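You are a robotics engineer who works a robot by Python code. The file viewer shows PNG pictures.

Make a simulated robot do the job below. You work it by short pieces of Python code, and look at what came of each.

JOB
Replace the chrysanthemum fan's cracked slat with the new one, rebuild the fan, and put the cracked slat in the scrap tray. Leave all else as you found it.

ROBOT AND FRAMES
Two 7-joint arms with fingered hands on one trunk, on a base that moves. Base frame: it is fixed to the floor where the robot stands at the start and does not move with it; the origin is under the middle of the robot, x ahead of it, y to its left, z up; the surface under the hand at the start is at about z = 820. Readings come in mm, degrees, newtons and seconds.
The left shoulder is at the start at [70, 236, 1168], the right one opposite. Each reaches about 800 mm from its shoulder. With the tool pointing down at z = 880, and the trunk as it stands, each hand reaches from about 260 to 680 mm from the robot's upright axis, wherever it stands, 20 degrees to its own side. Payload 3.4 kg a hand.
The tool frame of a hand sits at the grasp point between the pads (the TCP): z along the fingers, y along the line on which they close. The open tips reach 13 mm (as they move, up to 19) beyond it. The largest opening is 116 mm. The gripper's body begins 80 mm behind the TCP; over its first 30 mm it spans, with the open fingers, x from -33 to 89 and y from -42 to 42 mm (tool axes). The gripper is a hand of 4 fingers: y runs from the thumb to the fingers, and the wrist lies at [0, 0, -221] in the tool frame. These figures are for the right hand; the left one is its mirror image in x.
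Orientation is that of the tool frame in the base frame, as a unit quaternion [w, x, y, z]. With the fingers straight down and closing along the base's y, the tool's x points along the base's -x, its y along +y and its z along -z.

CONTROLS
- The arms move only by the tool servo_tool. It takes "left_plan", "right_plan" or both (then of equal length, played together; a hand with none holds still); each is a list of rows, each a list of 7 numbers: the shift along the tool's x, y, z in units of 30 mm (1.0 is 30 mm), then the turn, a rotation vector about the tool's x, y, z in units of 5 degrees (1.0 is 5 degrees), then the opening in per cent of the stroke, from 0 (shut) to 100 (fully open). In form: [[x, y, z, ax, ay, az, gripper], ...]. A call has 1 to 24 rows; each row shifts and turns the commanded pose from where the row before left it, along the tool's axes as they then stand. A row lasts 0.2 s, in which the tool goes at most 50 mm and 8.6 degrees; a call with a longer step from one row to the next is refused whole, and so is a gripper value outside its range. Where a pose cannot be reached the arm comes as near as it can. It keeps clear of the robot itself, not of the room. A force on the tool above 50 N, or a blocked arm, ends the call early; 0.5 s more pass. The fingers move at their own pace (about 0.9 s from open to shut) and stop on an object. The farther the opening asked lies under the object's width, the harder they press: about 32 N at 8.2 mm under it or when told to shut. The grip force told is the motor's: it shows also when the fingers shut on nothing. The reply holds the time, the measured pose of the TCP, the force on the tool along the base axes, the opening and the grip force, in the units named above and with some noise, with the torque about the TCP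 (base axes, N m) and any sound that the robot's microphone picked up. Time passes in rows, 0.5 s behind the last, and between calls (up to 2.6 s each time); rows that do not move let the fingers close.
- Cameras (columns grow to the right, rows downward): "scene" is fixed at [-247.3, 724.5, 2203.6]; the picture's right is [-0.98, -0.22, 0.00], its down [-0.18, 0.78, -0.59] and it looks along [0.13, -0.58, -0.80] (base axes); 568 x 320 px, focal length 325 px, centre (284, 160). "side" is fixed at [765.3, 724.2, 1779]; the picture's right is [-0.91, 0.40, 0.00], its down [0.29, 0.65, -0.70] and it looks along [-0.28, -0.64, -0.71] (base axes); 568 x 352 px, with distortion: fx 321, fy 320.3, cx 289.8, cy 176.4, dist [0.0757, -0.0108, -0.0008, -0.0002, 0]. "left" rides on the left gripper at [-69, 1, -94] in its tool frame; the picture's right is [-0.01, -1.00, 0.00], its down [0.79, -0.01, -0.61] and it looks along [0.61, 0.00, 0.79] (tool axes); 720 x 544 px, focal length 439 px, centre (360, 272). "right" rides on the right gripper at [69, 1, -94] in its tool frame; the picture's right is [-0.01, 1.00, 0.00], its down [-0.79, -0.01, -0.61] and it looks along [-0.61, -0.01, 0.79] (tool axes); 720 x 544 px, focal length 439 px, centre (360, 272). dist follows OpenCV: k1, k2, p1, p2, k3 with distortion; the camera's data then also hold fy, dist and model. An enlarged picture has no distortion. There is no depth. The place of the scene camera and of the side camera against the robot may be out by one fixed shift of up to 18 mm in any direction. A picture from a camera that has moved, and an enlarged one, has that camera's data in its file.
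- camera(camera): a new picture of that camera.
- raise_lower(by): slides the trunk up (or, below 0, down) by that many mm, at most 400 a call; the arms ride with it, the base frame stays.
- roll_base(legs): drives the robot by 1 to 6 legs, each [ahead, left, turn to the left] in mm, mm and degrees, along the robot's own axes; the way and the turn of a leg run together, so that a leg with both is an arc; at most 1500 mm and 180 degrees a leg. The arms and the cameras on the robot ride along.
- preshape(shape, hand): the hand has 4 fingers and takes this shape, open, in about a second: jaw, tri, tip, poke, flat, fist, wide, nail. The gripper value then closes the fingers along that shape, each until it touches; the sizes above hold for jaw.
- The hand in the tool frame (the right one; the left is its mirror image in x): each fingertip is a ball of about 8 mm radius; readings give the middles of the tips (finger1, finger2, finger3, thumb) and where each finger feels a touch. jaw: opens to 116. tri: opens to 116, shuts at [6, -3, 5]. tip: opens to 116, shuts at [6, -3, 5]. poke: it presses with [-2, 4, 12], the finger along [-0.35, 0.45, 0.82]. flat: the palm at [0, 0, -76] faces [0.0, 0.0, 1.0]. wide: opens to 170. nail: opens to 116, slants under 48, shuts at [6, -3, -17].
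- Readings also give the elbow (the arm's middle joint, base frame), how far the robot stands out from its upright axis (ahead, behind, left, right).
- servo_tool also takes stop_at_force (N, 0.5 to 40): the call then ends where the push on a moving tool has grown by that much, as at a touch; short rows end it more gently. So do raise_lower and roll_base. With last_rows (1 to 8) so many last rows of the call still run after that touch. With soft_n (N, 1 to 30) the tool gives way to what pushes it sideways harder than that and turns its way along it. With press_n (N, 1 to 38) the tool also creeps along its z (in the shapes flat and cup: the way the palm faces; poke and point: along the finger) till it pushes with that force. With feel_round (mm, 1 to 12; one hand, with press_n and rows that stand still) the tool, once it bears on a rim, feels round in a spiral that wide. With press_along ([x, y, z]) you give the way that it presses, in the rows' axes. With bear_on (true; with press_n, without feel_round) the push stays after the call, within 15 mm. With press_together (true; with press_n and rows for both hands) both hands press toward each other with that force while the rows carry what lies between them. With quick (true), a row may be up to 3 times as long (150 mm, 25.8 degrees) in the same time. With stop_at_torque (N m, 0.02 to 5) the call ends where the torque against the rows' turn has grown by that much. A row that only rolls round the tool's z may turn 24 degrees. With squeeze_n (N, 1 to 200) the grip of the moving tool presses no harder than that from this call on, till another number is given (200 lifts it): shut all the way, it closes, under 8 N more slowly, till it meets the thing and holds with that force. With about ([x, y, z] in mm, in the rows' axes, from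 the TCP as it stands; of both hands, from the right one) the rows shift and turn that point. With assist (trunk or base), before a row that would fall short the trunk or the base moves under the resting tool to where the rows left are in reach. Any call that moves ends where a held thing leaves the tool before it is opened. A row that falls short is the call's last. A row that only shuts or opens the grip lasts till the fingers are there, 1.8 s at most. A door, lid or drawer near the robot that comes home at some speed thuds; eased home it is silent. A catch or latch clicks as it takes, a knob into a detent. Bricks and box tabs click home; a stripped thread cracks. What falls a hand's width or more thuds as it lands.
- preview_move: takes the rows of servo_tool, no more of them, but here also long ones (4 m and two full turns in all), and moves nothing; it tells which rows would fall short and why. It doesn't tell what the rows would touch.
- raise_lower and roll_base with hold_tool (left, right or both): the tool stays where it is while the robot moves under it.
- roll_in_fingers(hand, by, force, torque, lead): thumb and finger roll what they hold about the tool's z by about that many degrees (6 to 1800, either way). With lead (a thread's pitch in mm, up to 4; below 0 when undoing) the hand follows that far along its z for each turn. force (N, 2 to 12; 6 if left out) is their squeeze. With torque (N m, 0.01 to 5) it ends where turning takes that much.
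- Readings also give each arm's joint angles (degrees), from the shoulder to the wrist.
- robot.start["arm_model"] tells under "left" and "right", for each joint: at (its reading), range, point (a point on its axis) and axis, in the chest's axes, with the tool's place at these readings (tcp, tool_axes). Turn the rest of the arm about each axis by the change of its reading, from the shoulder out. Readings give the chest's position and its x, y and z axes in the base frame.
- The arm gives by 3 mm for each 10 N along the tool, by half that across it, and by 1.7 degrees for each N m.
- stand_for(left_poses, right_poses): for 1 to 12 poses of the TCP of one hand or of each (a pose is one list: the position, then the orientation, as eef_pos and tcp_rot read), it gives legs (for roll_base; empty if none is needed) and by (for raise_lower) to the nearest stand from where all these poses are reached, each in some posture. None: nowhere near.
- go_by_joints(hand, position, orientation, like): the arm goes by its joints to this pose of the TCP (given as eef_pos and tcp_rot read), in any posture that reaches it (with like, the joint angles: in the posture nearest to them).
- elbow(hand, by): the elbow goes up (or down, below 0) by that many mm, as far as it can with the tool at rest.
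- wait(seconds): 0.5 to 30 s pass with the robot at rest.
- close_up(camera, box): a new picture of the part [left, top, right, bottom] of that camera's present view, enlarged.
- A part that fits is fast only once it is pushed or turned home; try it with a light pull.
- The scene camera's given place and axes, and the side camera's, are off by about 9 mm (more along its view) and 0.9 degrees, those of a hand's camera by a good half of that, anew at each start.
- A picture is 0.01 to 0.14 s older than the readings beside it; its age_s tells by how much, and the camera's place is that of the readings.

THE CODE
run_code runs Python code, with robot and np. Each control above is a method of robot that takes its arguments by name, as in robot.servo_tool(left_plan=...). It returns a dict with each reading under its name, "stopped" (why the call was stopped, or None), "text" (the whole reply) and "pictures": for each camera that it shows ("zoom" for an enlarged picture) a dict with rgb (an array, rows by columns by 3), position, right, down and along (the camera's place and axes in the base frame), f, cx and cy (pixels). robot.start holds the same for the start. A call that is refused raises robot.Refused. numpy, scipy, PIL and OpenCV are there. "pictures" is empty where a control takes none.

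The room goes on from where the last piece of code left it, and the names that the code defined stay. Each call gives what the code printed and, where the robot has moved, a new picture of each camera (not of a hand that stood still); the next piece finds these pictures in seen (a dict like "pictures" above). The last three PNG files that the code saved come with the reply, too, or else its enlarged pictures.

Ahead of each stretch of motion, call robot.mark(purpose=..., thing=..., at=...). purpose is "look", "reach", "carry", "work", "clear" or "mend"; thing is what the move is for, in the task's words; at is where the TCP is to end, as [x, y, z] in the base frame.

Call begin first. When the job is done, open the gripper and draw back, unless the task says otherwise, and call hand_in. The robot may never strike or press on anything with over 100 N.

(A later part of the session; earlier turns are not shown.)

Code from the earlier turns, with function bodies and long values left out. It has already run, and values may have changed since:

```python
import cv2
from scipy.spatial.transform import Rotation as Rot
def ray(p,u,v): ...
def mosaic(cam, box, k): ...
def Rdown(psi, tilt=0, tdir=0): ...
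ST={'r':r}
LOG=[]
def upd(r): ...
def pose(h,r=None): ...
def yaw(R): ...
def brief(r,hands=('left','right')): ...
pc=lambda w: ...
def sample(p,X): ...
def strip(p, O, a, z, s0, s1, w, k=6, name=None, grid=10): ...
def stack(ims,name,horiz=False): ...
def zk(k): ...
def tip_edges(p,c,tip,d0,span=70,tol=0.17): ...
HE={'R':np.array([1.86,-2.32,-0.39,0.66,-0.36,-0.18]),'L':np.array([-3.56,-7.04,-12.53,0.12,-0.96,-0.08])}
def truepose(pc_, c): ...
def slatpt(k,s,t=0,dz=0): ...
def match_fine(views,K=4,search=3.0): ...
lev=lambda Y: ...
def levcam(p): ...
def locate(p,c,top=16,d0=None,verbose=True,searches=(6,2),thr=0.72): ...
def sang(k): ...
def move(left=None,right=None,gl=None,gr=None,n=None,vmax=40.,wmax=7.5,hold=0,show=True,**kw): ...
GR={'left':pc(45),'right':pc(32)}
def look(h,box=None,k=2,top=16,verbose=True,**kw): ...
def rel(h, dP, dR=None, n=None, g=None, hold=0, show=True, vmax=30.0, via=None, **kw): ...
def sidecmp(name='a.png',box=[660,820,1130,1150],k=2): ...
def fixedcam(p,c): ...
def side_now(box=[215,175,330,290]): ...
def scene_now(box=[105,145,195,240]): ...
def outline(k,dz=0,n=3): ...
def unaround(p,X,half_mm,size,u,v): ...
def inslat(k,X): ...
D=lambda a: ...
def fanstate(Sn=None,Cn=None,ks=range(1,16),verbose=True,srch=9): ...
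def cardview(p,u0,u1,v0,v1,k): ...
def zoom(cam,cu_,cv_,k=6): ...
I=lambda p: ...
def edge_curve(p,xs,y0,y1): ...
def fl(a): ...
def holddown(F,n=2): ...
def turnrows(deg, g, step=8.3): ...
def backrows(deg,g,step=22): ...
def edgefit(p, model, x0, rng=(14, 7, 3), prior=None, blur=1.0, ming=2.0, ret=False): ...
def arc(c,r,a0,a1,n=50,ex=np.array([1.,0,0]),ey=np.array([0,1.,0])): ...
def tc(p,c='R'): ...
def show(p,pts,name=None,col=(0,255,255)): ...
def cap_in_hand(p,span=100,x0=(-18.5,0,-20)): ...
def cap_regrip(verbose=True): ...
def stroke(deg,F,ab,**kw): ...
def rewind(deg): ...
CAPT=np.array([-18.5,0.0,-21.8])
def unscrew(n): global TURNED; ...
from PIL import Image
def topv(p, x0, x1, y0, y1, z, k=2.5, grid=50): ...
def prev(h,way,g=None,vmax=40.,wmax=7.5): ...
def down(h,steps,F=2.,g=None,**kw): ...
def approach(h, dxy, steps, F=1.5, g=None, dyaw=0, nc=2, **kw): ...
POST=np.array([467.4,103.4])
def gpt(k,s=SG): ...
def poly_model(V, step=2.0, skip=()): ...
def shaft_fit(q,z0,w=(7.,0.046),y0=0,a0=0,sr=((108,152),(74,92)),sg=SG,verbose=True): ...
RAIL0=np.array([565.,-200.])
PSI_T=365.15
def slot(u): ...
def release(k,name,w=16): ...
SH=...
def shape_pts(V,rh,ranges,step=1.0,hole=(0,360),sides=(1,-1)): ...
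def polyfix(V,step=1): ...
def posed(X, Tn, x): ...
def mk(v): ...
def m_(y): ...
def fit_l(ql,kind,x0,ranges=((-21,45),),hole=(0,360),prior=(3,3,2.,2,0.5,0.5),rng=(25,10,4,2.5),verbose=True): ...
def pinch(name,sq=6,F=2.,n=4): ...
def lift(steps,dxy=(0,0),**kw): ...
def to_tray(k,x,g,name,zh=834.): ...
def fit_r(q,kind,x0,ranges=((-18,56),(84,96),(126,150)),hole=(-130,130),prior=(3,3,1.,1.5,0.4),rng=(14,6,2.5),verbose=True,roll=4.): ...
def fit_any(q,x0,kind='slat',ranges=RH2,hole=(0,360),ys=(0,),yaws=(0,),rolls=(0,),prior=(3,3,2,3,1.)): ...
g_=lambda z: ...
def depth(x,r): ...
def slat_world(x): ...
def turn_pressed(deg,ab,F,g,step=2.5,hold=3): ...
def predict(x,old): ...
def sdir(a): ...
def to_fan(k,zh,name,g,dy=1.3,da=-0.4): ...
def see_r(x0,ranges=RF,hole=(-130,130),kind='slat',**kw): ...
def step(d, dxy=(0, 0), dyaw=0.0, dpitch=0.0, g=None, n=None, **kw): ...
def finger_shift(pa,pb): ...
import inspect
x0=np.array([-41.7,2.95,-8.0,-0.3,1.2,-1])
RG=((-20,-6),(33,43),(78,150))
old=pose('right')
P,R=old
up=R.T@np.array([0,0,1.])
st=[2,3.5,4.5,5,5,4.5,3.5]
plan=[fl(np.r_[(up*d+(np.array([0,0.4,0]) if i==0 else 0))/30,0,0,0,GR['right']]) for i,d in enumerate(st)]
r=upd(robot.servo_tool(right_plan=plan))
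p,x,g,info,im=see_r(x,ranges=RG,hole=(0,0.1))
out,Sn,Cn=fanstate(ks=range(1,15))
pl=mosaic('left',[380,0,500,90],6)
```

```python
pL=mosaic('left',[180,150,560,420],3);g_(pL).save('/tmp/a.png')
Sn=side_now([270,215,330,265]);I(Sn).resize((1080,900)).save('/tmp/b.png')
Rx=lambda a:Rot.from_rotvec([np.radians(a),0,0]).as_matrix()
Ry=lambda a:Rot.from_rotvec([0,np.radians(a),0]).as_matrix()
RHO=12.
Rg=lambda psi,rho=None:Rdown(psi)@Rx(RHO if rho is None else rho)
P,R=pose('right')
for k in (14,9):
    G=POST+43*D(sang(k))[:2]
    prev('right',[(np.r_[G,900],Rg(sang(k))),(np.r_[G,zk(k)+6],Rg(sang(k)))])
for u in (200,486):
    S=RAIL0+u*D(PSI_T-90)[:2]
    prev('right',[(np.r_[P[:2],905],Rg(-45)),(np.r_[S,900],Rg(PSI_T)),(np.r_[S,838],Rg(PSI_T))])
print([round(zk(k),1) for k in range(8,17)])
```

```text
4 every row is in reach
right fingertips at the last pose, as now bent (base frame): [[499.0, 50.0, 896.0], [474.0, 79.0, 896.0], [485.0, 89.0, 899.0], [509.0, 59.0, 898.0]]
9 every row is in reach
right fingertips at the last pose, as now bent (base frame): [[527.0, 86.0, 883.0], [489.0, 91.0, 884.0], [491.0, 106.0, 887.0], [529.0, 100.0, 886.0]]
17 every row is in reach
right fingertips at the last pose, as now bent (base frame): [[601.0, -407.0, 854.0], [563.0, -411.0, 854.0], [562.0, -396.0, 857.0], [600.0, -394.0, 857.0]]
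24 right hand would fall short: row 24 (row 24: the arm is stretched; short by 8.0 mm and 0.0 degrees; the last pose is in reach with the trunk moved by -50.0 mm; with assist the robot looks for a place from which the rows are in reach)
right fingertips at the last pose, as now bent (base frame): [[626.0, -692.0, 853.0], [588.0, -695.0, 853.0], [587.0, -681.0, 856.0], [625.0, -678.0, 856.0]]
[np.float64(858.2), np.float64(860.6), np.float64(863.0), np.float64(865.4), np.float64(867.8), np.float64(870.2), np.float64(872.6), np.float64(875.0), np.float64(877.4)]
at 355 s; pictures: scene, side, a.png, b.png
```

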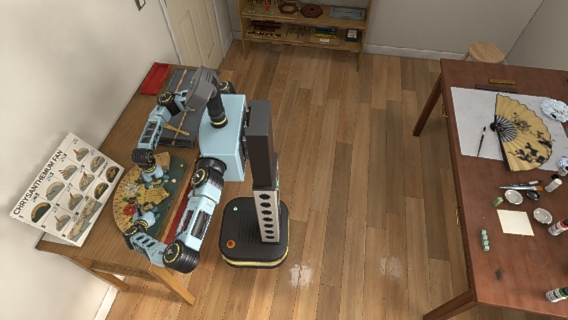

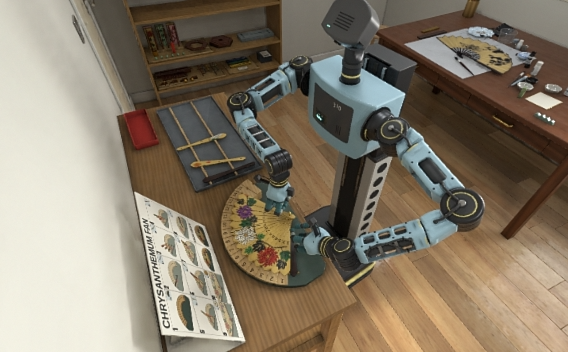

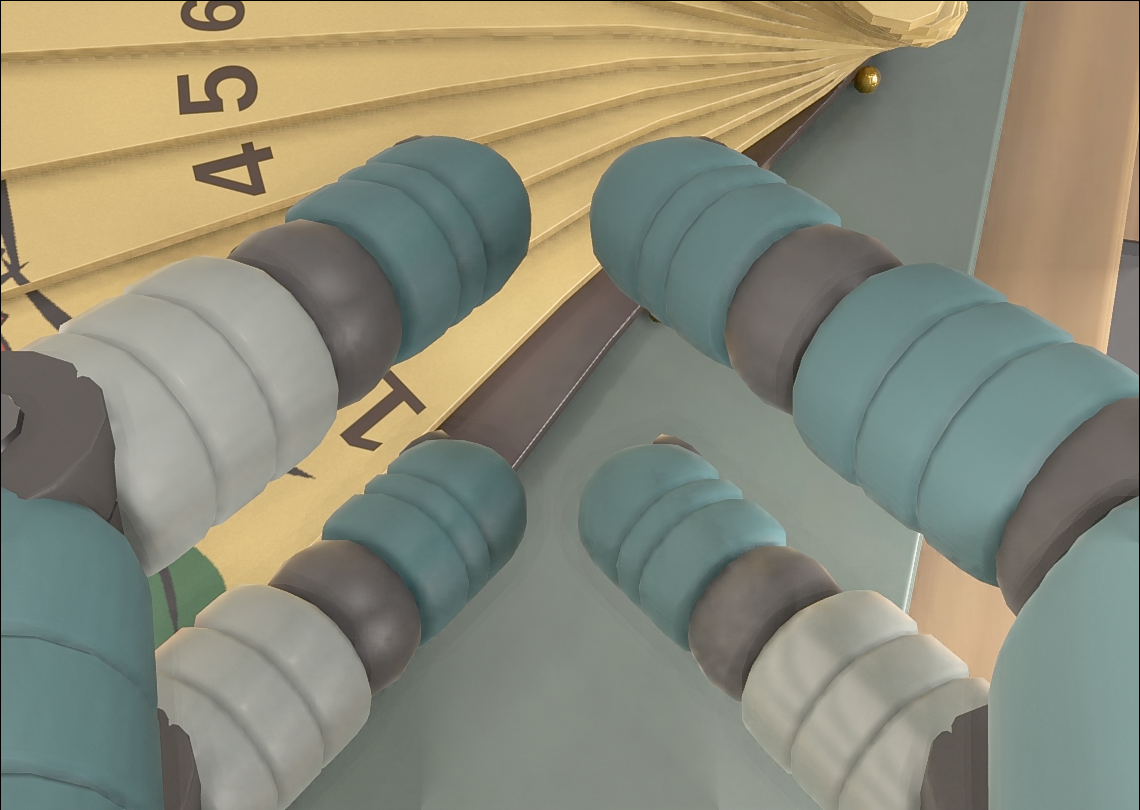

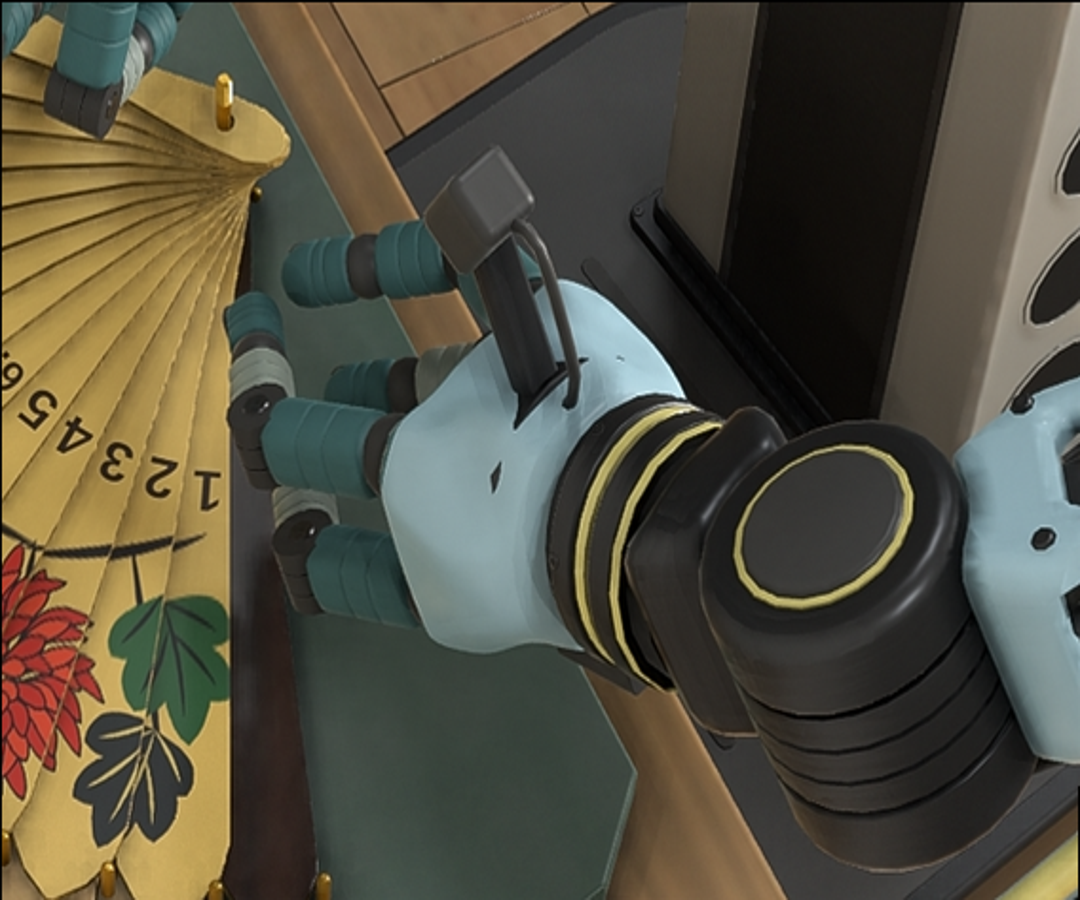

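```python
print(HE)
qL=tc(pL,'L')
def onx(q,u,v,x_):
    o,d=ray(q,u,v);return o+d*(x_-o[0])/d[0]
for nm,(u,v),x_ in [('outL ball',(455,212),-19),('outL joint',(318,313),-19),('outR ball',(668,215),-19),('outR joint',(815,315),-19),('inL ball',(462,507),19),('inL joint',(343,617),19),('inR ball',(645,510),19),('inR joint',(768,620),19),('nail inR tip',(657,436),19),('nail inL tip',(443,433),19),('nail inR side',(657,436),15),('nail inL side',(443,433),15)]:
    print(nm,onx(qL,u,v,x_))
pR=mosaic('right',[180,170,560,440],3);g_(pR).save('/tmp/a.png')
```

```text
{'R': array([ 1.93, -1.52, -0.3 ,  0.43, -0.32, -0.27]), 'L': array([ -1.46,  -6.29, -12.65,  -0.28,  -0.28,   0.19])}
outL ball [-19.     9.61   6.63]
outL joint [-19.    20.19 -10.1 ]
outR ball [-19.   -10.33   6.58]
outR joint [-19.   -21.41  -9.52]
inL ball [19.    9.72  6.96]
inL joint [19.   21.01 -9.35]
inR ball [ 19.   -10.63   6.79]
inR joint [ 19.   -22.1   -9.21]
nail inR tip [ 19.   -12.9   19.56]
nail inL tip [19.   12.55 19.67]
nail inR side [ 15.   -12.27  14.82]
nail inL side [15.   12.17 14.93]
at 355 s; pictures: a.png
```

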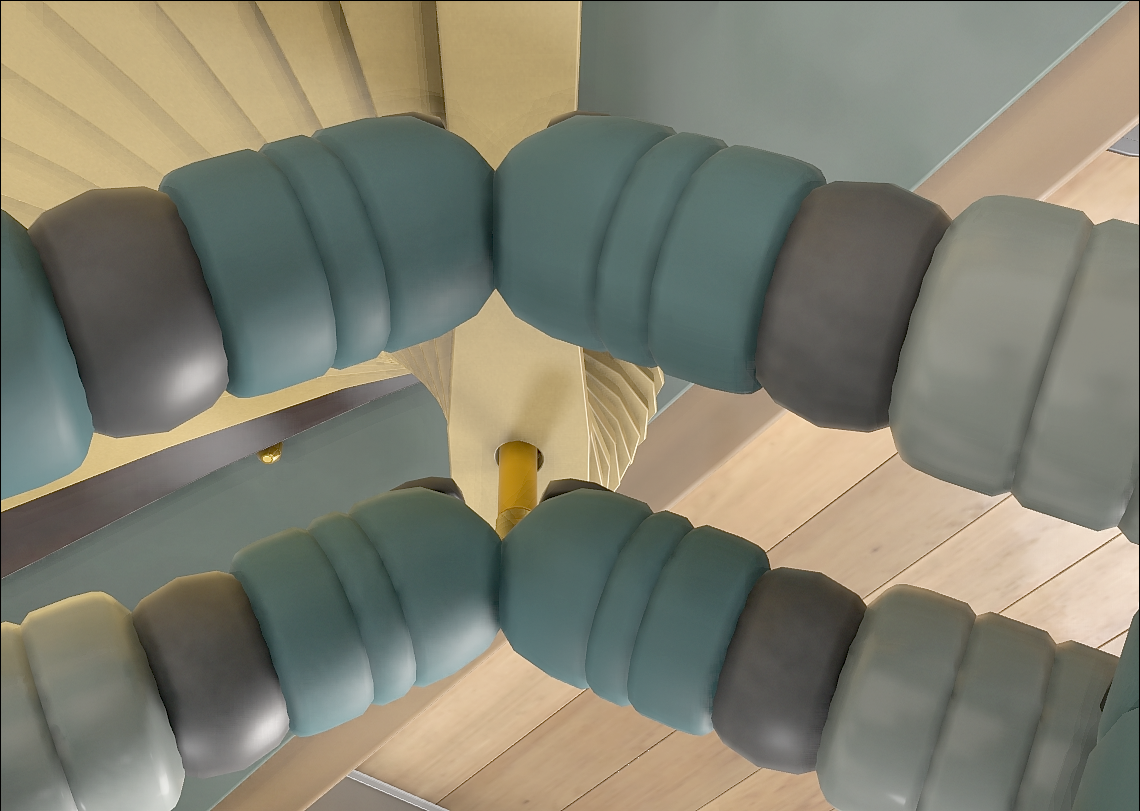

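```python
RHO=22.
P,R=pose('right')
for k in (14,9):
    G=POST+43*D(sang(k))[:2]
    prev('right',[(np.r_[G,895],Rg(sang(k))),(np.r_[G,zk(k)-12],Rg(sang(k)))])
for u in (190,308,345,380,415,450):
    S=RAIL0+u*D(PSI_T-90)[:2]
    print(u,end=' ');prev('right',[(np.r_[P[:2],900],Rg(-45)),(np.r_[S,870],Rg(PSI_T-3)),(np.r_[S,821],Rg(PSI_T-3))],vmax=48)
print(ST['r']['trunk travel left (down, up)'],ST['r']['chest position'])
St=fixedcam(mosaic('side',[115,85,290,200],6),'S')
im=strip(St,RAIL0,PSI_T-90,833,-30,580,220,k=2,grid=50);im.save('/tmp/a.png')
```

```text
6 every row is in reach
right fingertips at the last pose, as now bent (base frame): [[497.0, 49.0, 875.0], [472.0, 78.0, 876.0], [483.0, 87.0, 881.0], [507.0, 57.0, 881.0]]
10 every row is in reach
right fingertips at the last pose, as now bent (base frame): [[527.0, 84.0, 863.0], [489.0, 88.0, 863.0], [491.0, 102.0, 869.0], [528.0, 97.0, 869.0]]
190 16 every row is in reach
right fingertips at the last pose, as now bent (base frame): [[599.0, -401.0, 835.0], [561.0, -402.0, 835.0], [561.0, -388.0, 840.0], [599.0, -388.0, 840.0]]
308 18 every row is in reach
right fingertips at the last pose, as now bent (base frame): [[610.0, -518.0, 834.0], [572.0, -520.0, 835.0], [571.0, -506.0, 840.0], [609.0, -505.0, 840.0]]
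345 19 every row is in reach
right fingertips at the last pose, as now bent (base frame): [[613.0, -555.0, 834.0], [575.0, -556.0, 834.0], [574.0, -543.0, 840.0], [612.0, -542.0, 839.0]]
380 20 every row is in reach
right fingertips at the last pose, as now bent (base frame): [[616.0, -590.0, 834.0], [578.0, -591.0, 834.0], [577.0, -577.0, 840.0], [615.0, -577.0, 839.0]]
415 20 every row is in reach
right fingertips at the last pose, as now bent (base frame): [[619.0, -625.0, 834.0], [581.0, -626.0, 834.0], [581.0, -612.0, 840.0], [619.0, -612.0, 839.0]]
450 21 right hand would fall short: row 20, 21 (row 20: the arm is stretched; short by 9.0 mm and 0.0 degrees; the last pose is in reach with the trunk moved by -50.0 mm; with assist the robot looks for a place from which the rows are in reach)
right fingertips at the last pose, as now bent (base frame): [[622.0, -660.0, 834.0], [584.0, -661.0, 834.0], [584.0, -647.0, 840.0], [622.0, -647.0, 839.0]]
[-676.0, 264.0] [131.0, -72.5, 1171.5]
at 355 s; pictures: scene, side, a.png
```

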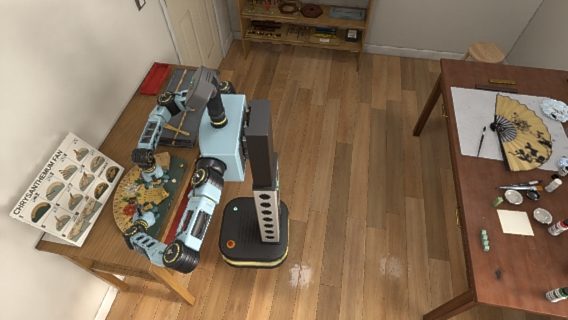

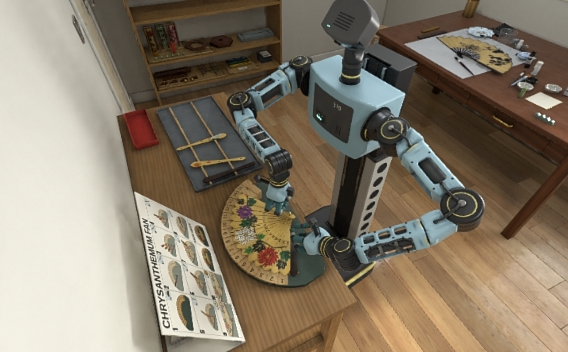

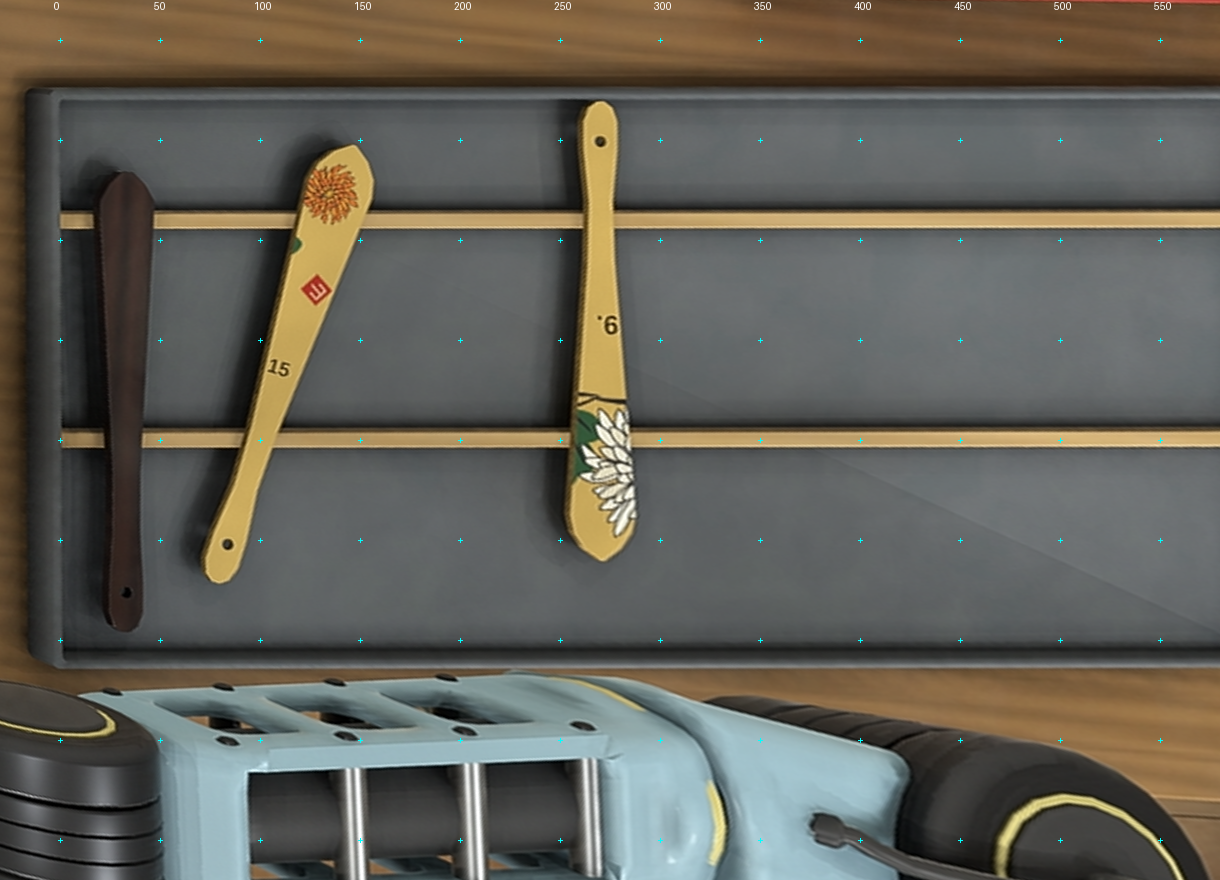

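```python
p0=mosaic('right',[230,0,480,544],3);q0=tc(p0)
x0=np.array([-42.5,2.5,20.8,-0.3,0.6,0])
xr,g,info,pts=fit_any(q0,x0,ranges=((-2,16),(58,150)),hole=(-130,130))
im=show(q0,[pts]);im.crop((0,0,750,1100)).save('/tmp/a.png');slat_world(xr)
def rect(q,x,s0,s1,w,k=12):
    s=s0+(np.arange(int((s1-s0)*k))+.5)/k;t=-w+(np.arange(int(2*w*k))+.5)/k
    L=np.dstack([np.repeat(s[::-1,None],len(t),1),np.repeat(t[None],len(s),0),np.zeros((len(s),len(t)))])
    Rm=Rot.from_euler('ZYX',x[3:6],degrees=True).as_matrix()
    return sample(q,L@Rm.T+x[:3]),s[::-1],t
T,ss,tt=rect(q0,xr,85,112,12)
Image.fromarray(T).resize((T.shape[1]*2,T.shape[0]*2)).save('/tmp/b.png')
```

```text
hole [-43.02   0.4   22.74] yaw 0.19 pitch 1.36 roll -5.3 | at grip y 0.55 z 21.71 {'n': 104, 'inl': 103, 'med': 0.19}
  world: hole [465.94 105.86 867.83] dir -49.6 tilt [1.68 5.18]
at 355 s; pictures: a.png, b.png
```

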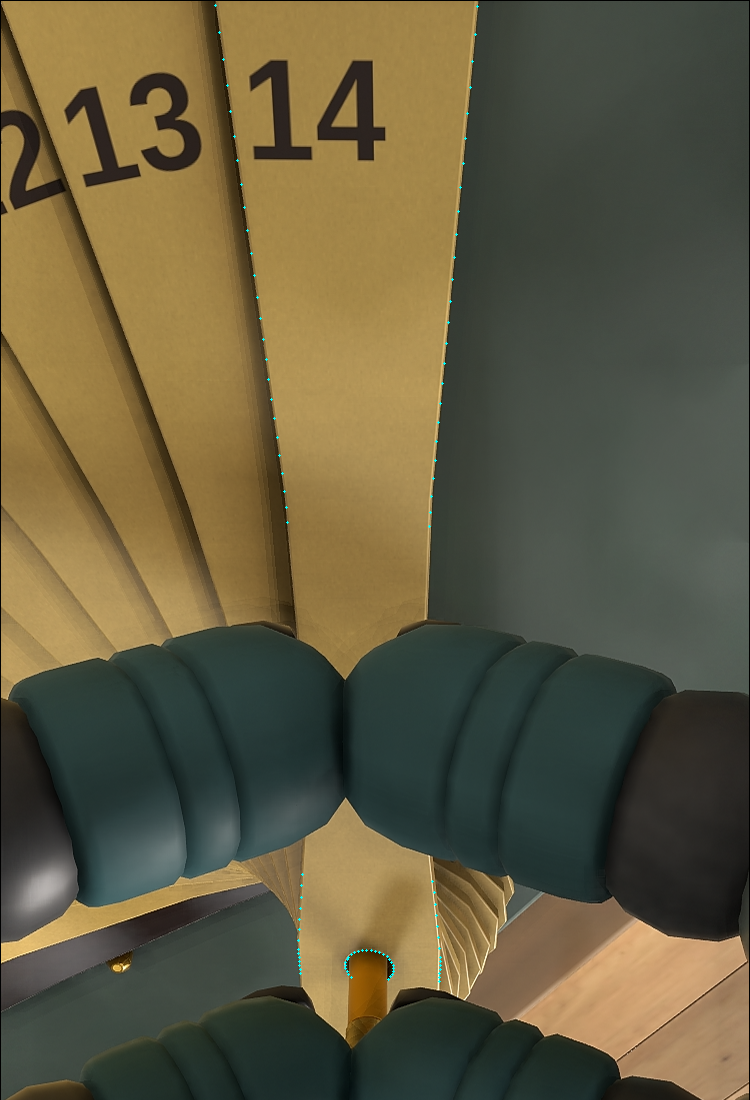

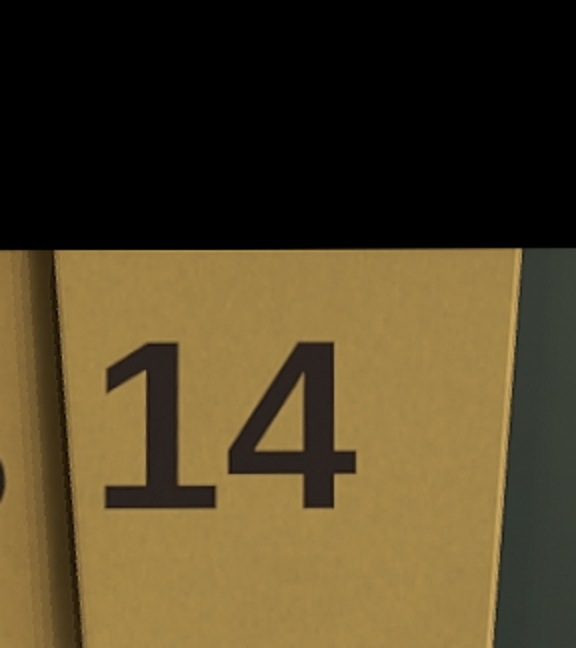

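```python
def toslat(q,x,u,v,dz=0):
    Rm=Rot.from_euler('ZYX',x[3:6],degrees=True).as_matrix();o,d=ray(q,u,v);o=(o-x[:3])@Rm;d=d@Rm
    return (o+d*(dz-o[2])/d[2])[:2]
A=np.array([-41.76,-0.07,-3.19,-0.19,0.61,0]);B=np.array([-41.56,0.65,-6.83,-0.2,0.57,0])
for xx,pts_ in ((A,[(206,237),(280,237),(371,206),(356,115)]),(B,[(213,244),(290,243),(382,211),(366,116)]),(np.r_[xr[:5],0],[(252,160),(312,160),(386,135),(375,61)])):
    print([toslat(q0,xx,*a).round(2).tolist() for a in pts_])
g1=T.astype(float).mean(2);m=g1<95
sub=g1[130:265,45:190];yy,xx_=np.nonzero(sub<95);print('s',ss[130+yy.min()],ss[130+yy.max()],'t',tt[45+xx_.min()],tt[45+xx_.max()])
```

```text
[[90.19, -7.68], [90.11, -2.96], [91.86, 2.89], [97.02, 2.1]]
[[90.47, -7.54], [90.45, -2.81], [92.2, 2.88], [97.38, 2.04]]
[[90.91, -7.71], [90.87, -2.98], [92.61, 2.87], [97.7, 2.09]]
s 97.70833333333333 90.79166666666667 t -7.625 2.791666666666666
at 355 s; pictures: none, as the robot has not moved
```

```python
# digit edge model of slat 14
gs=cv2.GaussianBlur(g1[120:275,35:195].astype(np.float32),(0,0),1.0)
from skimage import measure if False else None
```

```text
Traceback (most recent call last):
  File "code146", line 4
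    from skimage import measure if False else None
                                ^^
SyntaxError: invalid syntax
at 355 s; pictures: none, as the robot has not moved
```

```python
gs=cv2.GaussianBlur(g1[120:275,35:195].astype(np.float32),(0,0),1.0)
up4=cv2.resize(gs,None,fx=4,fy=4,interpolation=cv2.INTER_CUBIC);thr=(np.median(gs)+gs.min())/2*0.93
cs,_=cv2.findContours((up4<thr).astype(np.uint8),cv2.RETR_LIST,cv2.CHAIN_APPROX_NONE)
DX=[];DT=[]
for c in cs:
    c=c[:,0].astype(float)
    if len(c)<150 or c.min()<3 or c[:,0].max()>up4.shape[1]-4: continue
    for i in range(0,len(c),25):
        a,b,m_=c[i-12],c[(i+12)%len(c)],c[i]
        if np.linalg.norm((a+b)/2-m_)>1.2: continue
        f=lambda z:np.array([ss[120]-((z[1]+.5)/4-.5)/12-0.42,tt[35]+((z[0]+.5)/4-.5)/12+0.08,0])
        DX.append(f(m_));e=f(b)-f(a);DT.append(e/np.linalg.norm(e))
DX=np.array(DX);DT=np.array(DT);print(len(DX),DX.min(0),DX.max(0))
def sil_model(q,x0,ranges,hole,kind='slat',th=2.3,extra=None,sides=(1,-1)):
    S_=SH[kind];X,Tn=shape_pts(S_['V'],S_['rh'],ranges,hole=None,sides=sides)
    n=np.c_[-Tn[:,1],Tn[:,0],np.zeros(len(X))];n*=np.sign((n*(X-np.c_[np.maximum(X[:,0],0),np.zeros((len(X),2))])).sum(1))[:,None]
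    Rm=Rot.from_euler('ZYX',x0[3:6],degrees=True).as_matrix();c=(np.array(q['position'])-x0[:3])@Rm
    v=c-X;vis=(n*v).sum(1)/np.linalg.norm(v,axis=1)>0.08;X=X.copy();X[vis,2]=th
    if hole:
        A_,B_=arc([0,0,0],S_['rh'],hole[0],hole[1],int(abs(hole[1]-hole[0])/10));X=np.vstack([X,A_]);Tn=np.vstack([Tn,B_])
    if extra is not None: X=np.vstack([X,extra[0]]);Tn=np.vstack([Tn,extra[1]])
    return X,Tn
def fit_s(q,x0,ranges,hole=(-130,130),kind='slat',extra=None,rng=(20,9,4,2.5),prior=(3,3,2,2,0.6,1.0),verbose=True,th=2.3):
    x0=np.array(x0,float);X,Tn=sil_model(q,x0,ranges,hole,kind,extra=extra,th=th);mod=lambda x:posed(X,Tn,x)
    x,info=edgefit(q,mod,x0,rng=rng,prior=prior)
    g=posed(np.array([[-x[0],0,0]]),np.zeros((1,3)),x)[0][0]
    if verbose: print('  hole',x[:3],'yaw %.2f pitch %.2f roll %.1f'%tuple(x[3:]),'| at grip y %.2f z %.2f'%(g[1],g[2]),info)
    return x,g,info,mod(x)[0]
P,R=pose('right');old=(P,R)
Xs=P+R@np.array([0,0.55,20.6]);psi=yaw(R)-0.19
Rg=lambda psi,rho=None,pit=0.5:Rdown(psi)@Ry(pit)@Rx(RHO if rho is None else rho)
TG=np.array([0,-1.8,-10.3])
Rn=Rg(psi);Pn=Xs-Rn@TG
print(Xs,Pn)
robot.mark(purpose='mend',thing='slat 14: new grip after it slipped',at=Pn.tolist())
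r=move(right=[(Pn+[0,0,11],Rg(psi,20)),(Pn+[0,0,5],Rn)],gr=pc(10),n=7)
xw=np.r_[-43,0.4,21.05,0.19,0.58,0]
x0=predict(xw,old);print('pred',x0)
p=mosaic('right',[230,0,480,544],3);q=tc(p)
x,g,info,pts=fit_s(q,x0,((-20,8),(33,46),(72,99)),hole=(0,360))
im=show(q,[pts]);im.save('/tmp/a.png')
pl=mosaic('left',[380,0,580,190],5);I(pl).save('/tmp/b.png')
```

```text
79 [90.44 -7.47  0.  ] [97.26  2.84  0.  ]
[493.79  73.09 870.2 ] [495.52  74.44 859.98]
t 356.5 stopped None
  right [494.5  74.6 866.2] yaw -49.63 z [0.284, 0.236, -0.929] F [-0.3, 0.4, -0.2] T [-0.03, 0.0, -0.02] w 9.2 g 0.2
    tips [[19.4, 13.1, -16.7], [-19.3, 12.8, -16.8], [-19.3, -13.6, -17.0], [19.5, -13.1, -17.1]] q [77.3, 11.1, -97.7, 109.2, -126.2, 77.7, 72.7]
  | right joints allow a turn about the tool's z of: [130.0, -260.0]
pred [-42.29   0.11  -3.81  -0.24   0.59 -21.55]
  hole [-44.1    0.2   -2.23] yaw -0.47 pitch -1.83 roll -26.7 | at grip y -0.16 z -0.82 {'n': 140, 'inl': 112, 'med': 0.39}
at 356 s; pictures: scene, right, side, a.png, b.png
```

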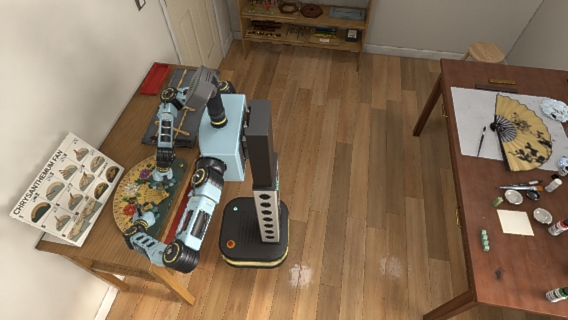

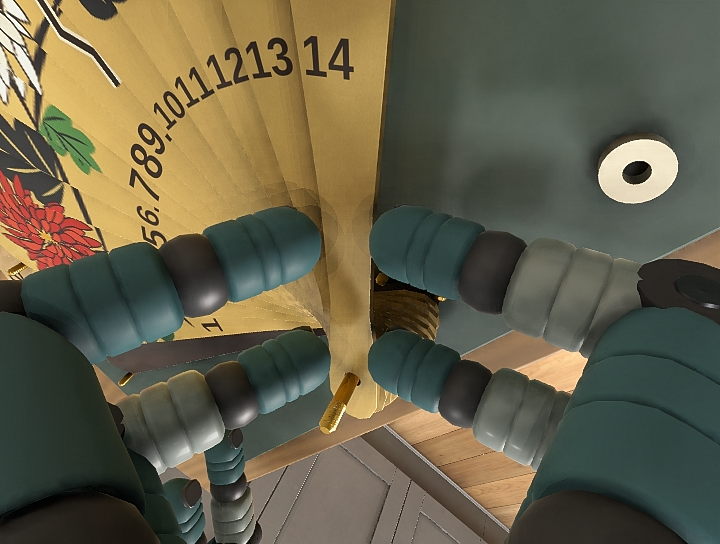

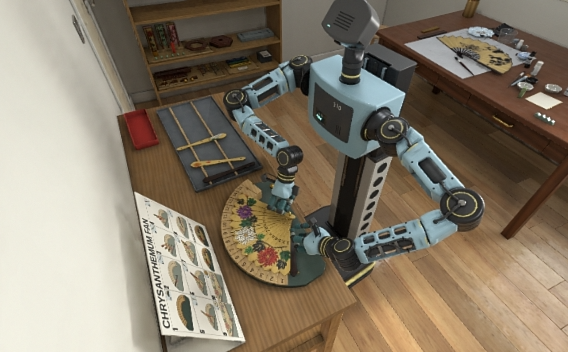

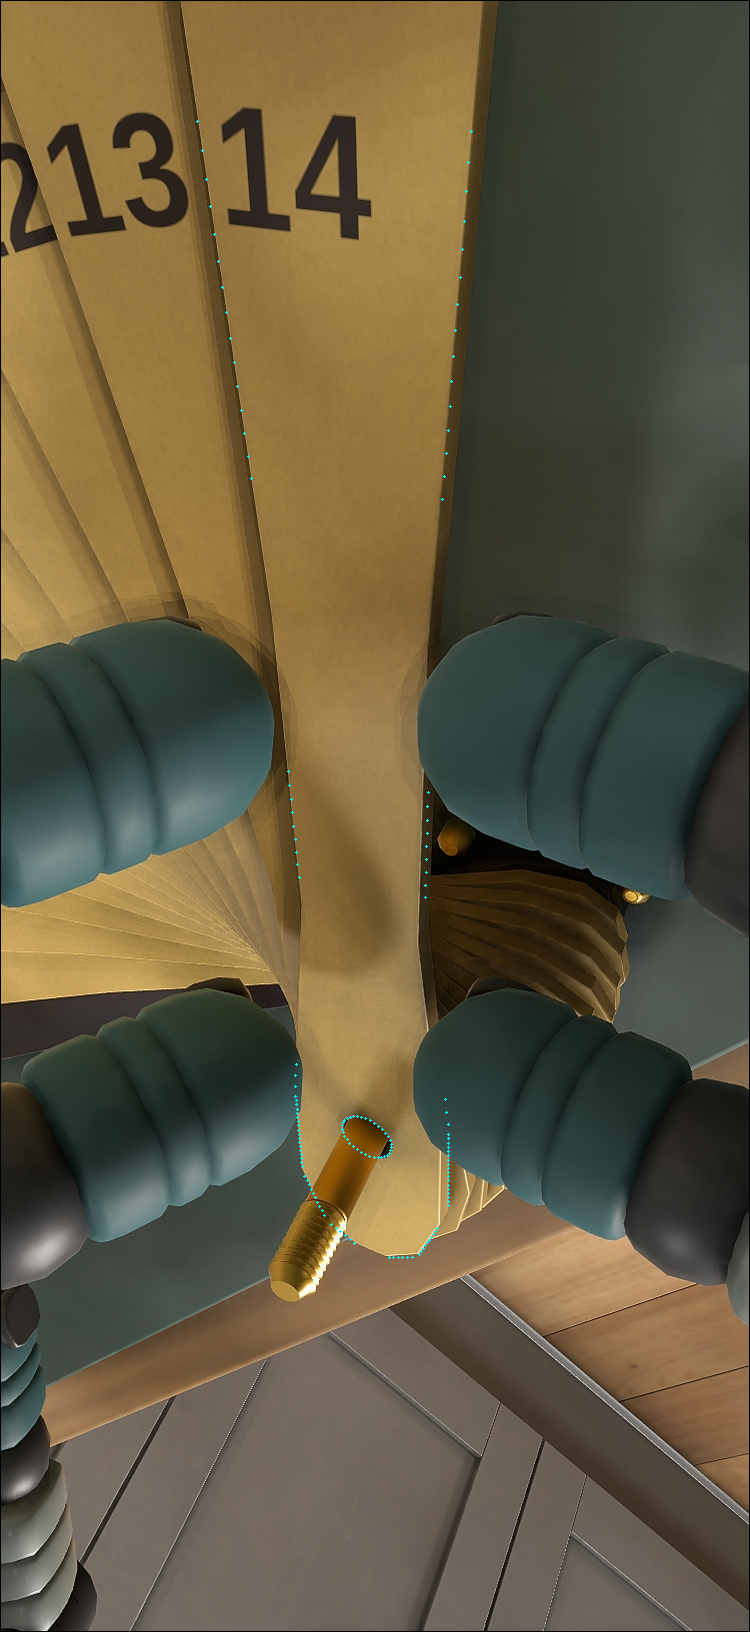

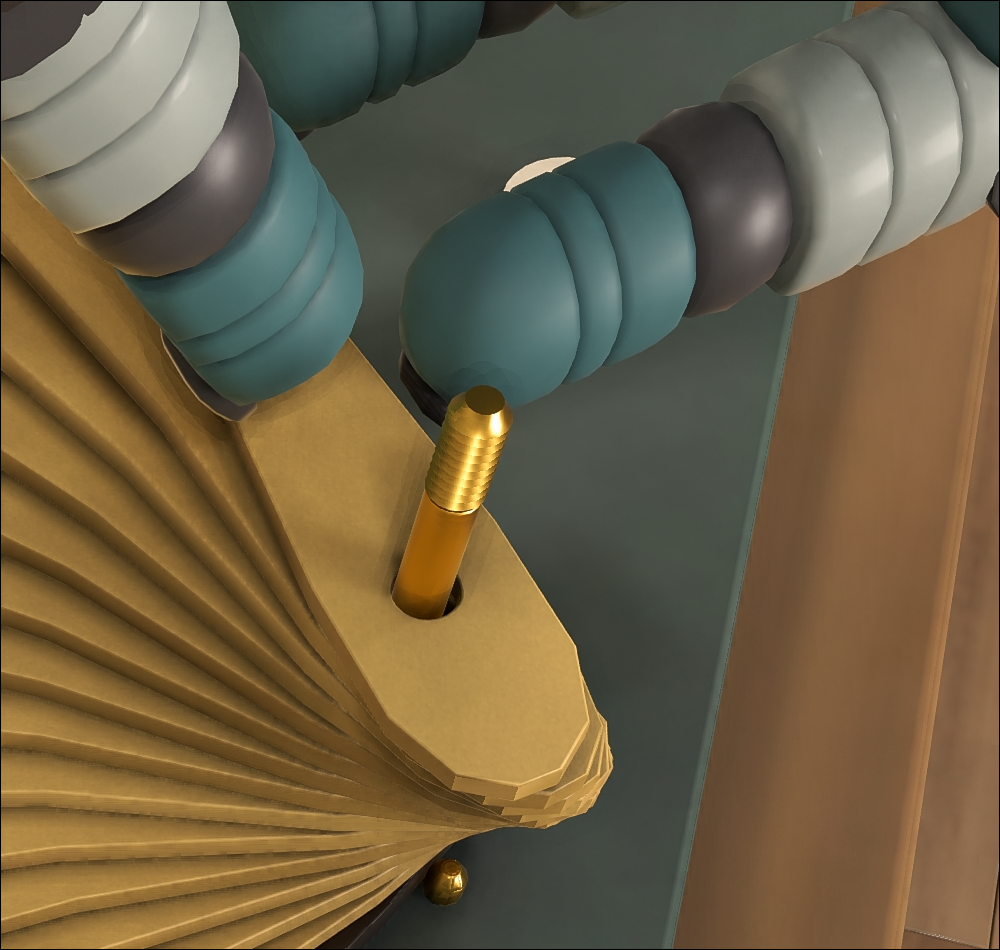

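```python
RR=((-20,-4),(33,46),(72,99))
xa,ga,info,pts=fit_s(q,x0,RR,hole=(0,360),th=0)
xb,gb,info,pts2=fit_s(q,xa,RR,hole=(0,360),th=0,extra=(DX,DT),rng=(8,4,2.5))
xc,gc,info,pts3=fit_s(q,xb,((-20,-10),),hole=(0,360),th=0,extra=(DX,DT),rng=(4,2.5),prior=(3,3,2,2,0.1,0.3))
im=show(q,[pts2]);stack([im.crop((100,0,600,700)),im.crop((100,700,600,1400))],'/tmp/a.png',True)
def slatrel(g,rho=None):
    # offset of the slat from its wanted place: (to the right, down) in the level frame
    a=np.radians(RHO if rho is None else rho);d=g[1:]-TG[1:]
    return np.array([d@[np.cos(a),-np.sin(a)],d@[np.sin(a),np.cos(a)]])
print(slatrel(ga),slatrel(gb),slatrel(gc))
```

```text
hole [-41.46   0.3   -4.35] yaw -0.14 pitch 0.60 roll -27.0 | at grip y 0.19 z -4.78 {'n': 126, 'inl': 114, 'med': 0.22}
  hole [-41.81   0.31  -4.12] yaw -0.19 pitch 0.81 roll -27.0 | at grip y 0.18 z -4.71 {'n': 205, 'inl': 149, 'med': 0.45}
  hole [-41.85   0.29  -4.08] yaw -0.20 pitch 0.76 roll -26.7 | at grip y 0.15 z -4.63 {'n': 141, 'inl': 99, 'med': 0.65}
[-0.22  5.86] [-0.26  5.92] [-0.32  5.99]
at 356 s; pictures: a.png
```

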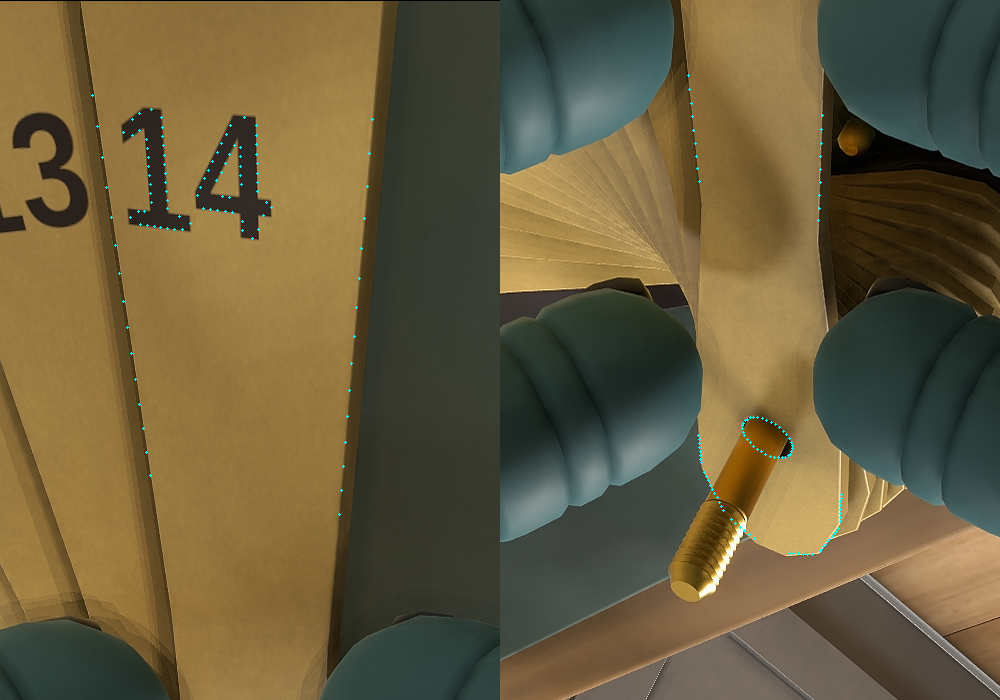

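```python
NAIL=np.array([-7.9,-7.2])   # left nail tip at the grip opening, camera coordinates (y,z)
def edge_rel(x,rho=None,ss_=(23,61)):
    a=np.radians(RHO if rho is None else rho);V=SH['slat']['V'];o=[]
    for s_ in (-x[0]-19,-x[0]+19):
        w=np.interp(s_,V[:,0],V[:,1]);E=posed(np.array([[s_,-w,0]]),np.zeros((1,3)),x)[0][0];d=NAIL-E[1:]
        o.append([d@[np.cos(a),-np.sin(a)],d@[np.sin(a),np.cos(a)]])
    o=np.array(o);print('  nail past edge (in, down): inner',o[0],'outer',o[1]);return o
def look_r(x0,ranges=RR,hole=(0,360),**kw):
    p=mosaic('right',[230,0,480,544],3);q=tc(p)
    x,g,info,pts=fit_s(q,x0,ranges,hole=hole,th=0,**kw)
    return p,x,g,info,show(q,[pts])
def both(im,name='/tmp/b.png'):
    global pl
    pl=mosaic('left',[380,0,580,190],5);stack([im.crop((0,500,750,1450)),I(pl)],name,True)
x=xa;edge_rel(x)
old=pose('right')
r=step(6.7,n=4);brief(r,('right',))
p,x,g,info,im=look_r(predict(x,old));edge_rel(x);both(im)
```

```text
nail past edge (in, down): inner [ 0.27 -6.07] outer [ 0.09 -5.66]
t 357.8 stopped None
  right [494.4  77.1 860.3] yaw -49.63 z [0.284, 0.236, -0.929] F [0.1, 0.6, -0.3] T [0.01, 0.01, 0.0] w 9.2 g 0.1
    tips [[19.4, 13.1, -16.7], [-19.3, 12.8, -16.8], [-19.3, -13.6, -17.0], [19.5, -13.1, -17.1]] q [76.7, 10.9, -98.4, 108.6, -127.0, 77.2, 72.8]
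  | right joints allow a turn about the tool's z of: [130.0, -260.0]
  hole [-39.38  -2.34 -11.8 ] yaw 0.33 pitch 2.60 roll -27.1 | at grip y -2.12 z -13.59 {'n': 124, 'inl': 73, 'med': 0.8}
  nail past edge (in, down): inner [-0.31  2.38] outer [-1.52  3.92]
at 358 s; pictures: scene, right, side, b.png
```

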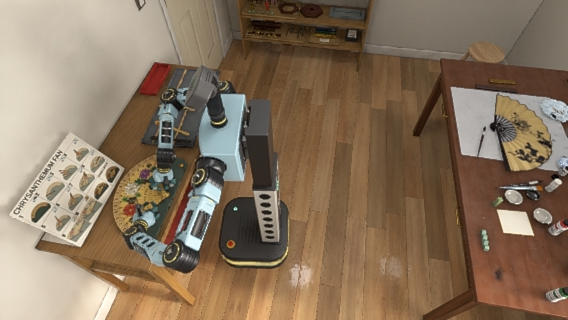

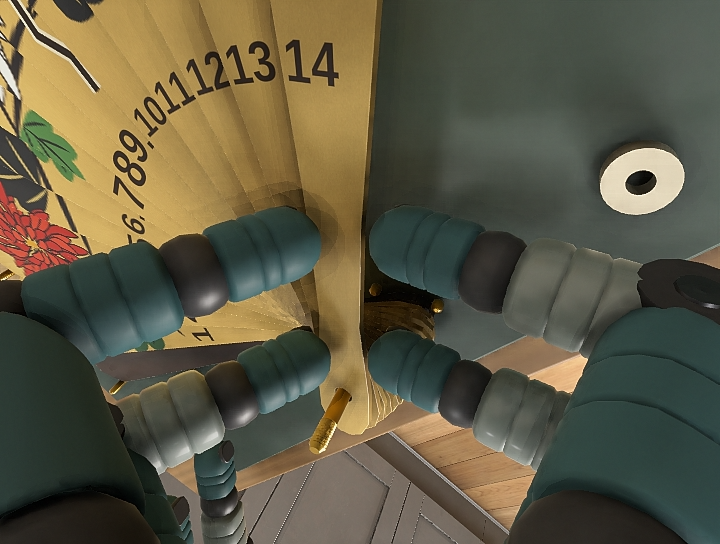

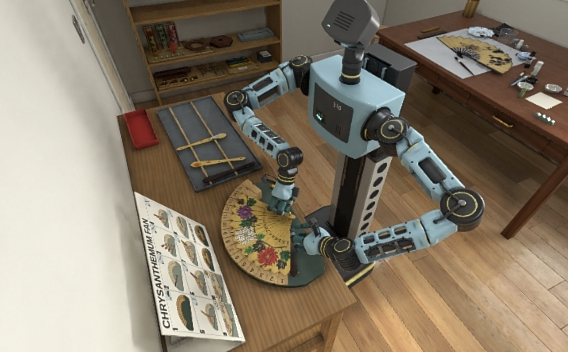

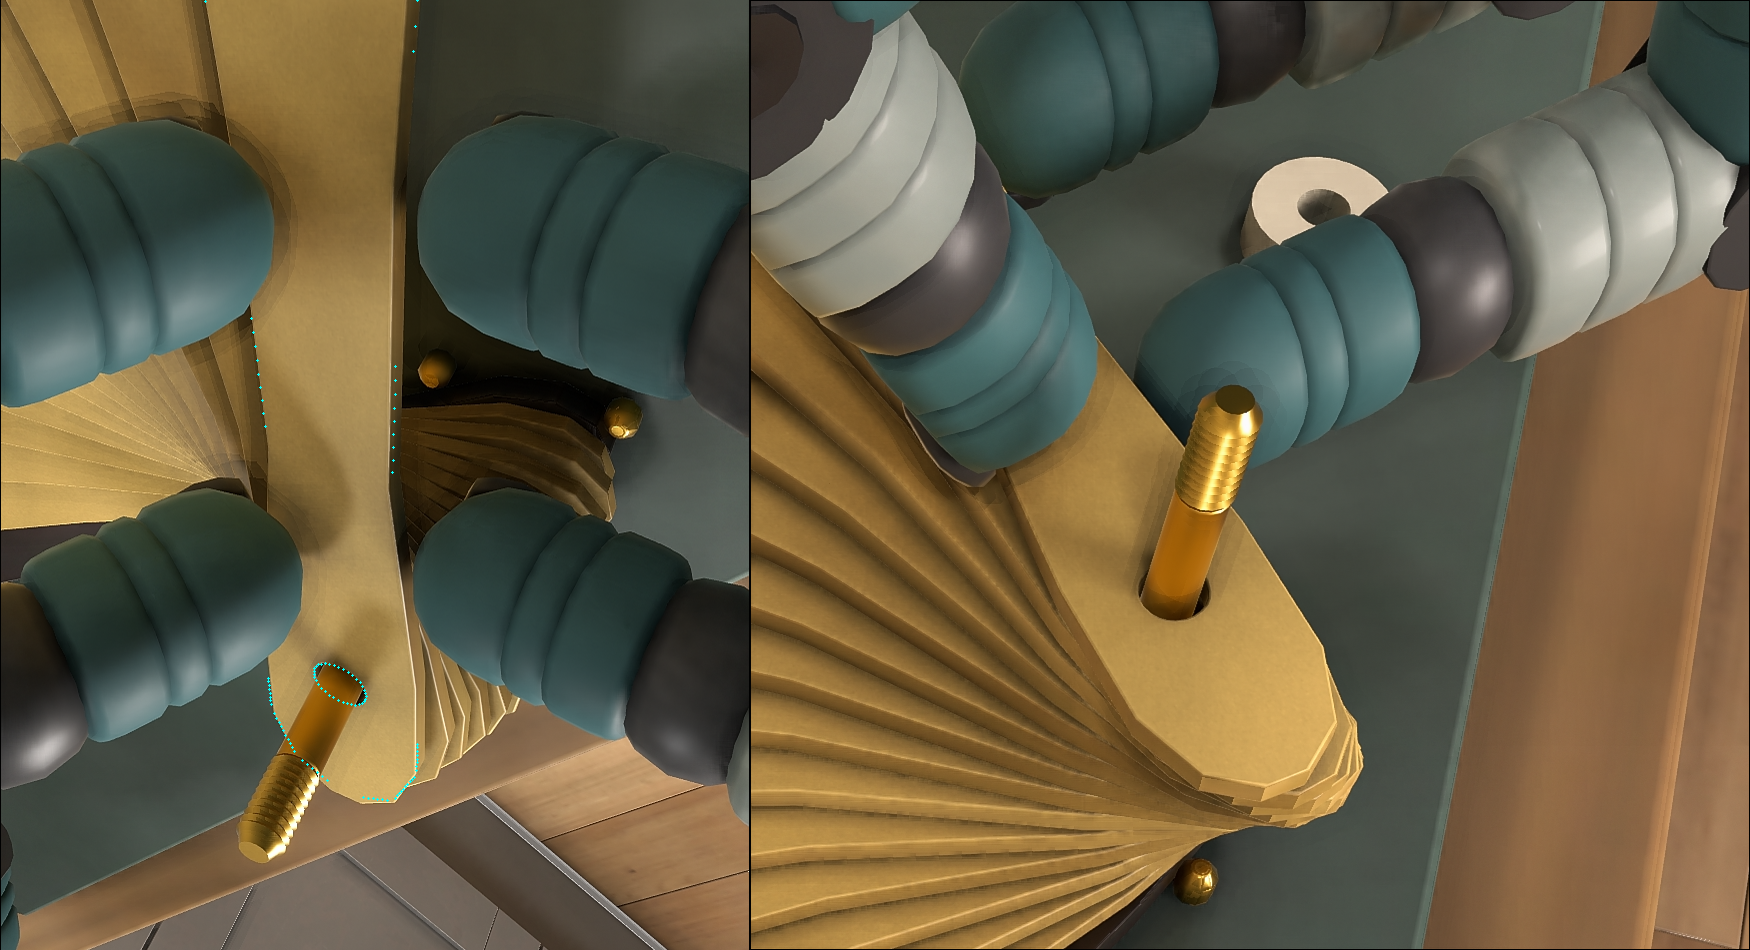

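```python
def fit_m(q,x0,ranges=RR,hole=(0,360),ys=(0,-1,1,-2,2),zs=(0,),kind='slat',prior=(3,3,2,2,0.6,2.0),rng=(14,7,4,2.5)):
    best=None
    for z_ in zs:
      for y_ in ys:
        o=fit_s(q,np.array(x0)+[0,y_,z_,0,0,0],ranges,hole=hole,th=0,verbose=False,kind=kind,prior=prior,rng=rng)
        if best is None or o[2]['inl']>best[2]['inl']: best=o
        if o[2]['inl']>0.88*o[2]['n'] and o[2]['med']<0.3 and o[2]['n']>70: break
      else: continue
      break
    return fit_s(q,best[0],ranges,hole=hole,th=0,kind=kind,rng=(4,2.5),prior=prior)
def look_r(x0,ranges=RR,hole=(0,360),**kw):
    p=mosaic('right',[230,0,480,544],3);q=tc(p)
    x,g,info,pts=fit_m(q,x0,ranges,hole=hole,**kw)
    return p,x,g,info,show(q,[pts])
def after(x,d,dy=0):
    a=np.radians(RHO);return np.array(x)+np.r_[0,-d*np.sin(a)-dy*np.cos(a),-d*np.cos(a)+dy*np.sin(a),0,0,0]
x,g,info,pts=fit_m(tc(p),after(xa,6.2));edge_rel(x)
xb,gb,info,pts2=fit_s(tc(p),x,RR,hole=(0,360),th=0,extra=(DX,DT),rng=(8,4,2.5));edge_rel(xb)
depth(x,r)
show(tc(p),[pts]).save('/tmp/a.png')
```

```text
hole [-41.03  -2.4  -10.58] yaw -0.06 pitch 0.53 roll -27.0 | at grip y -2.44 z -10.96 {'n': 125, 'inl': 113, 'med': 0.25}
  nail past edge (in, down): inner [0.45 0.67] outer [0.19 1.03]
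  hole [-41.26  -2.39 -10.43] yaw -0.09 pitch 0.85 roll -27.1 | at grip y -2.45 z -11.04 {'n': 205, 'inl': 144, 'med': 0.51}
  nail past edge (in, down): inner [0.44 0.64] outer [0.14 1.2 ]
  tips in slat frame (s,t,z): [[60.5, 16.4, 2.1], [21.8, 16.3, 1.5], [21.8, -7.1, -10.6], [60.6, -6.8, -10.1]] depth [-9.7 -9.4 -0.2 -0. ]
at 358 s; pictures: a.png
```

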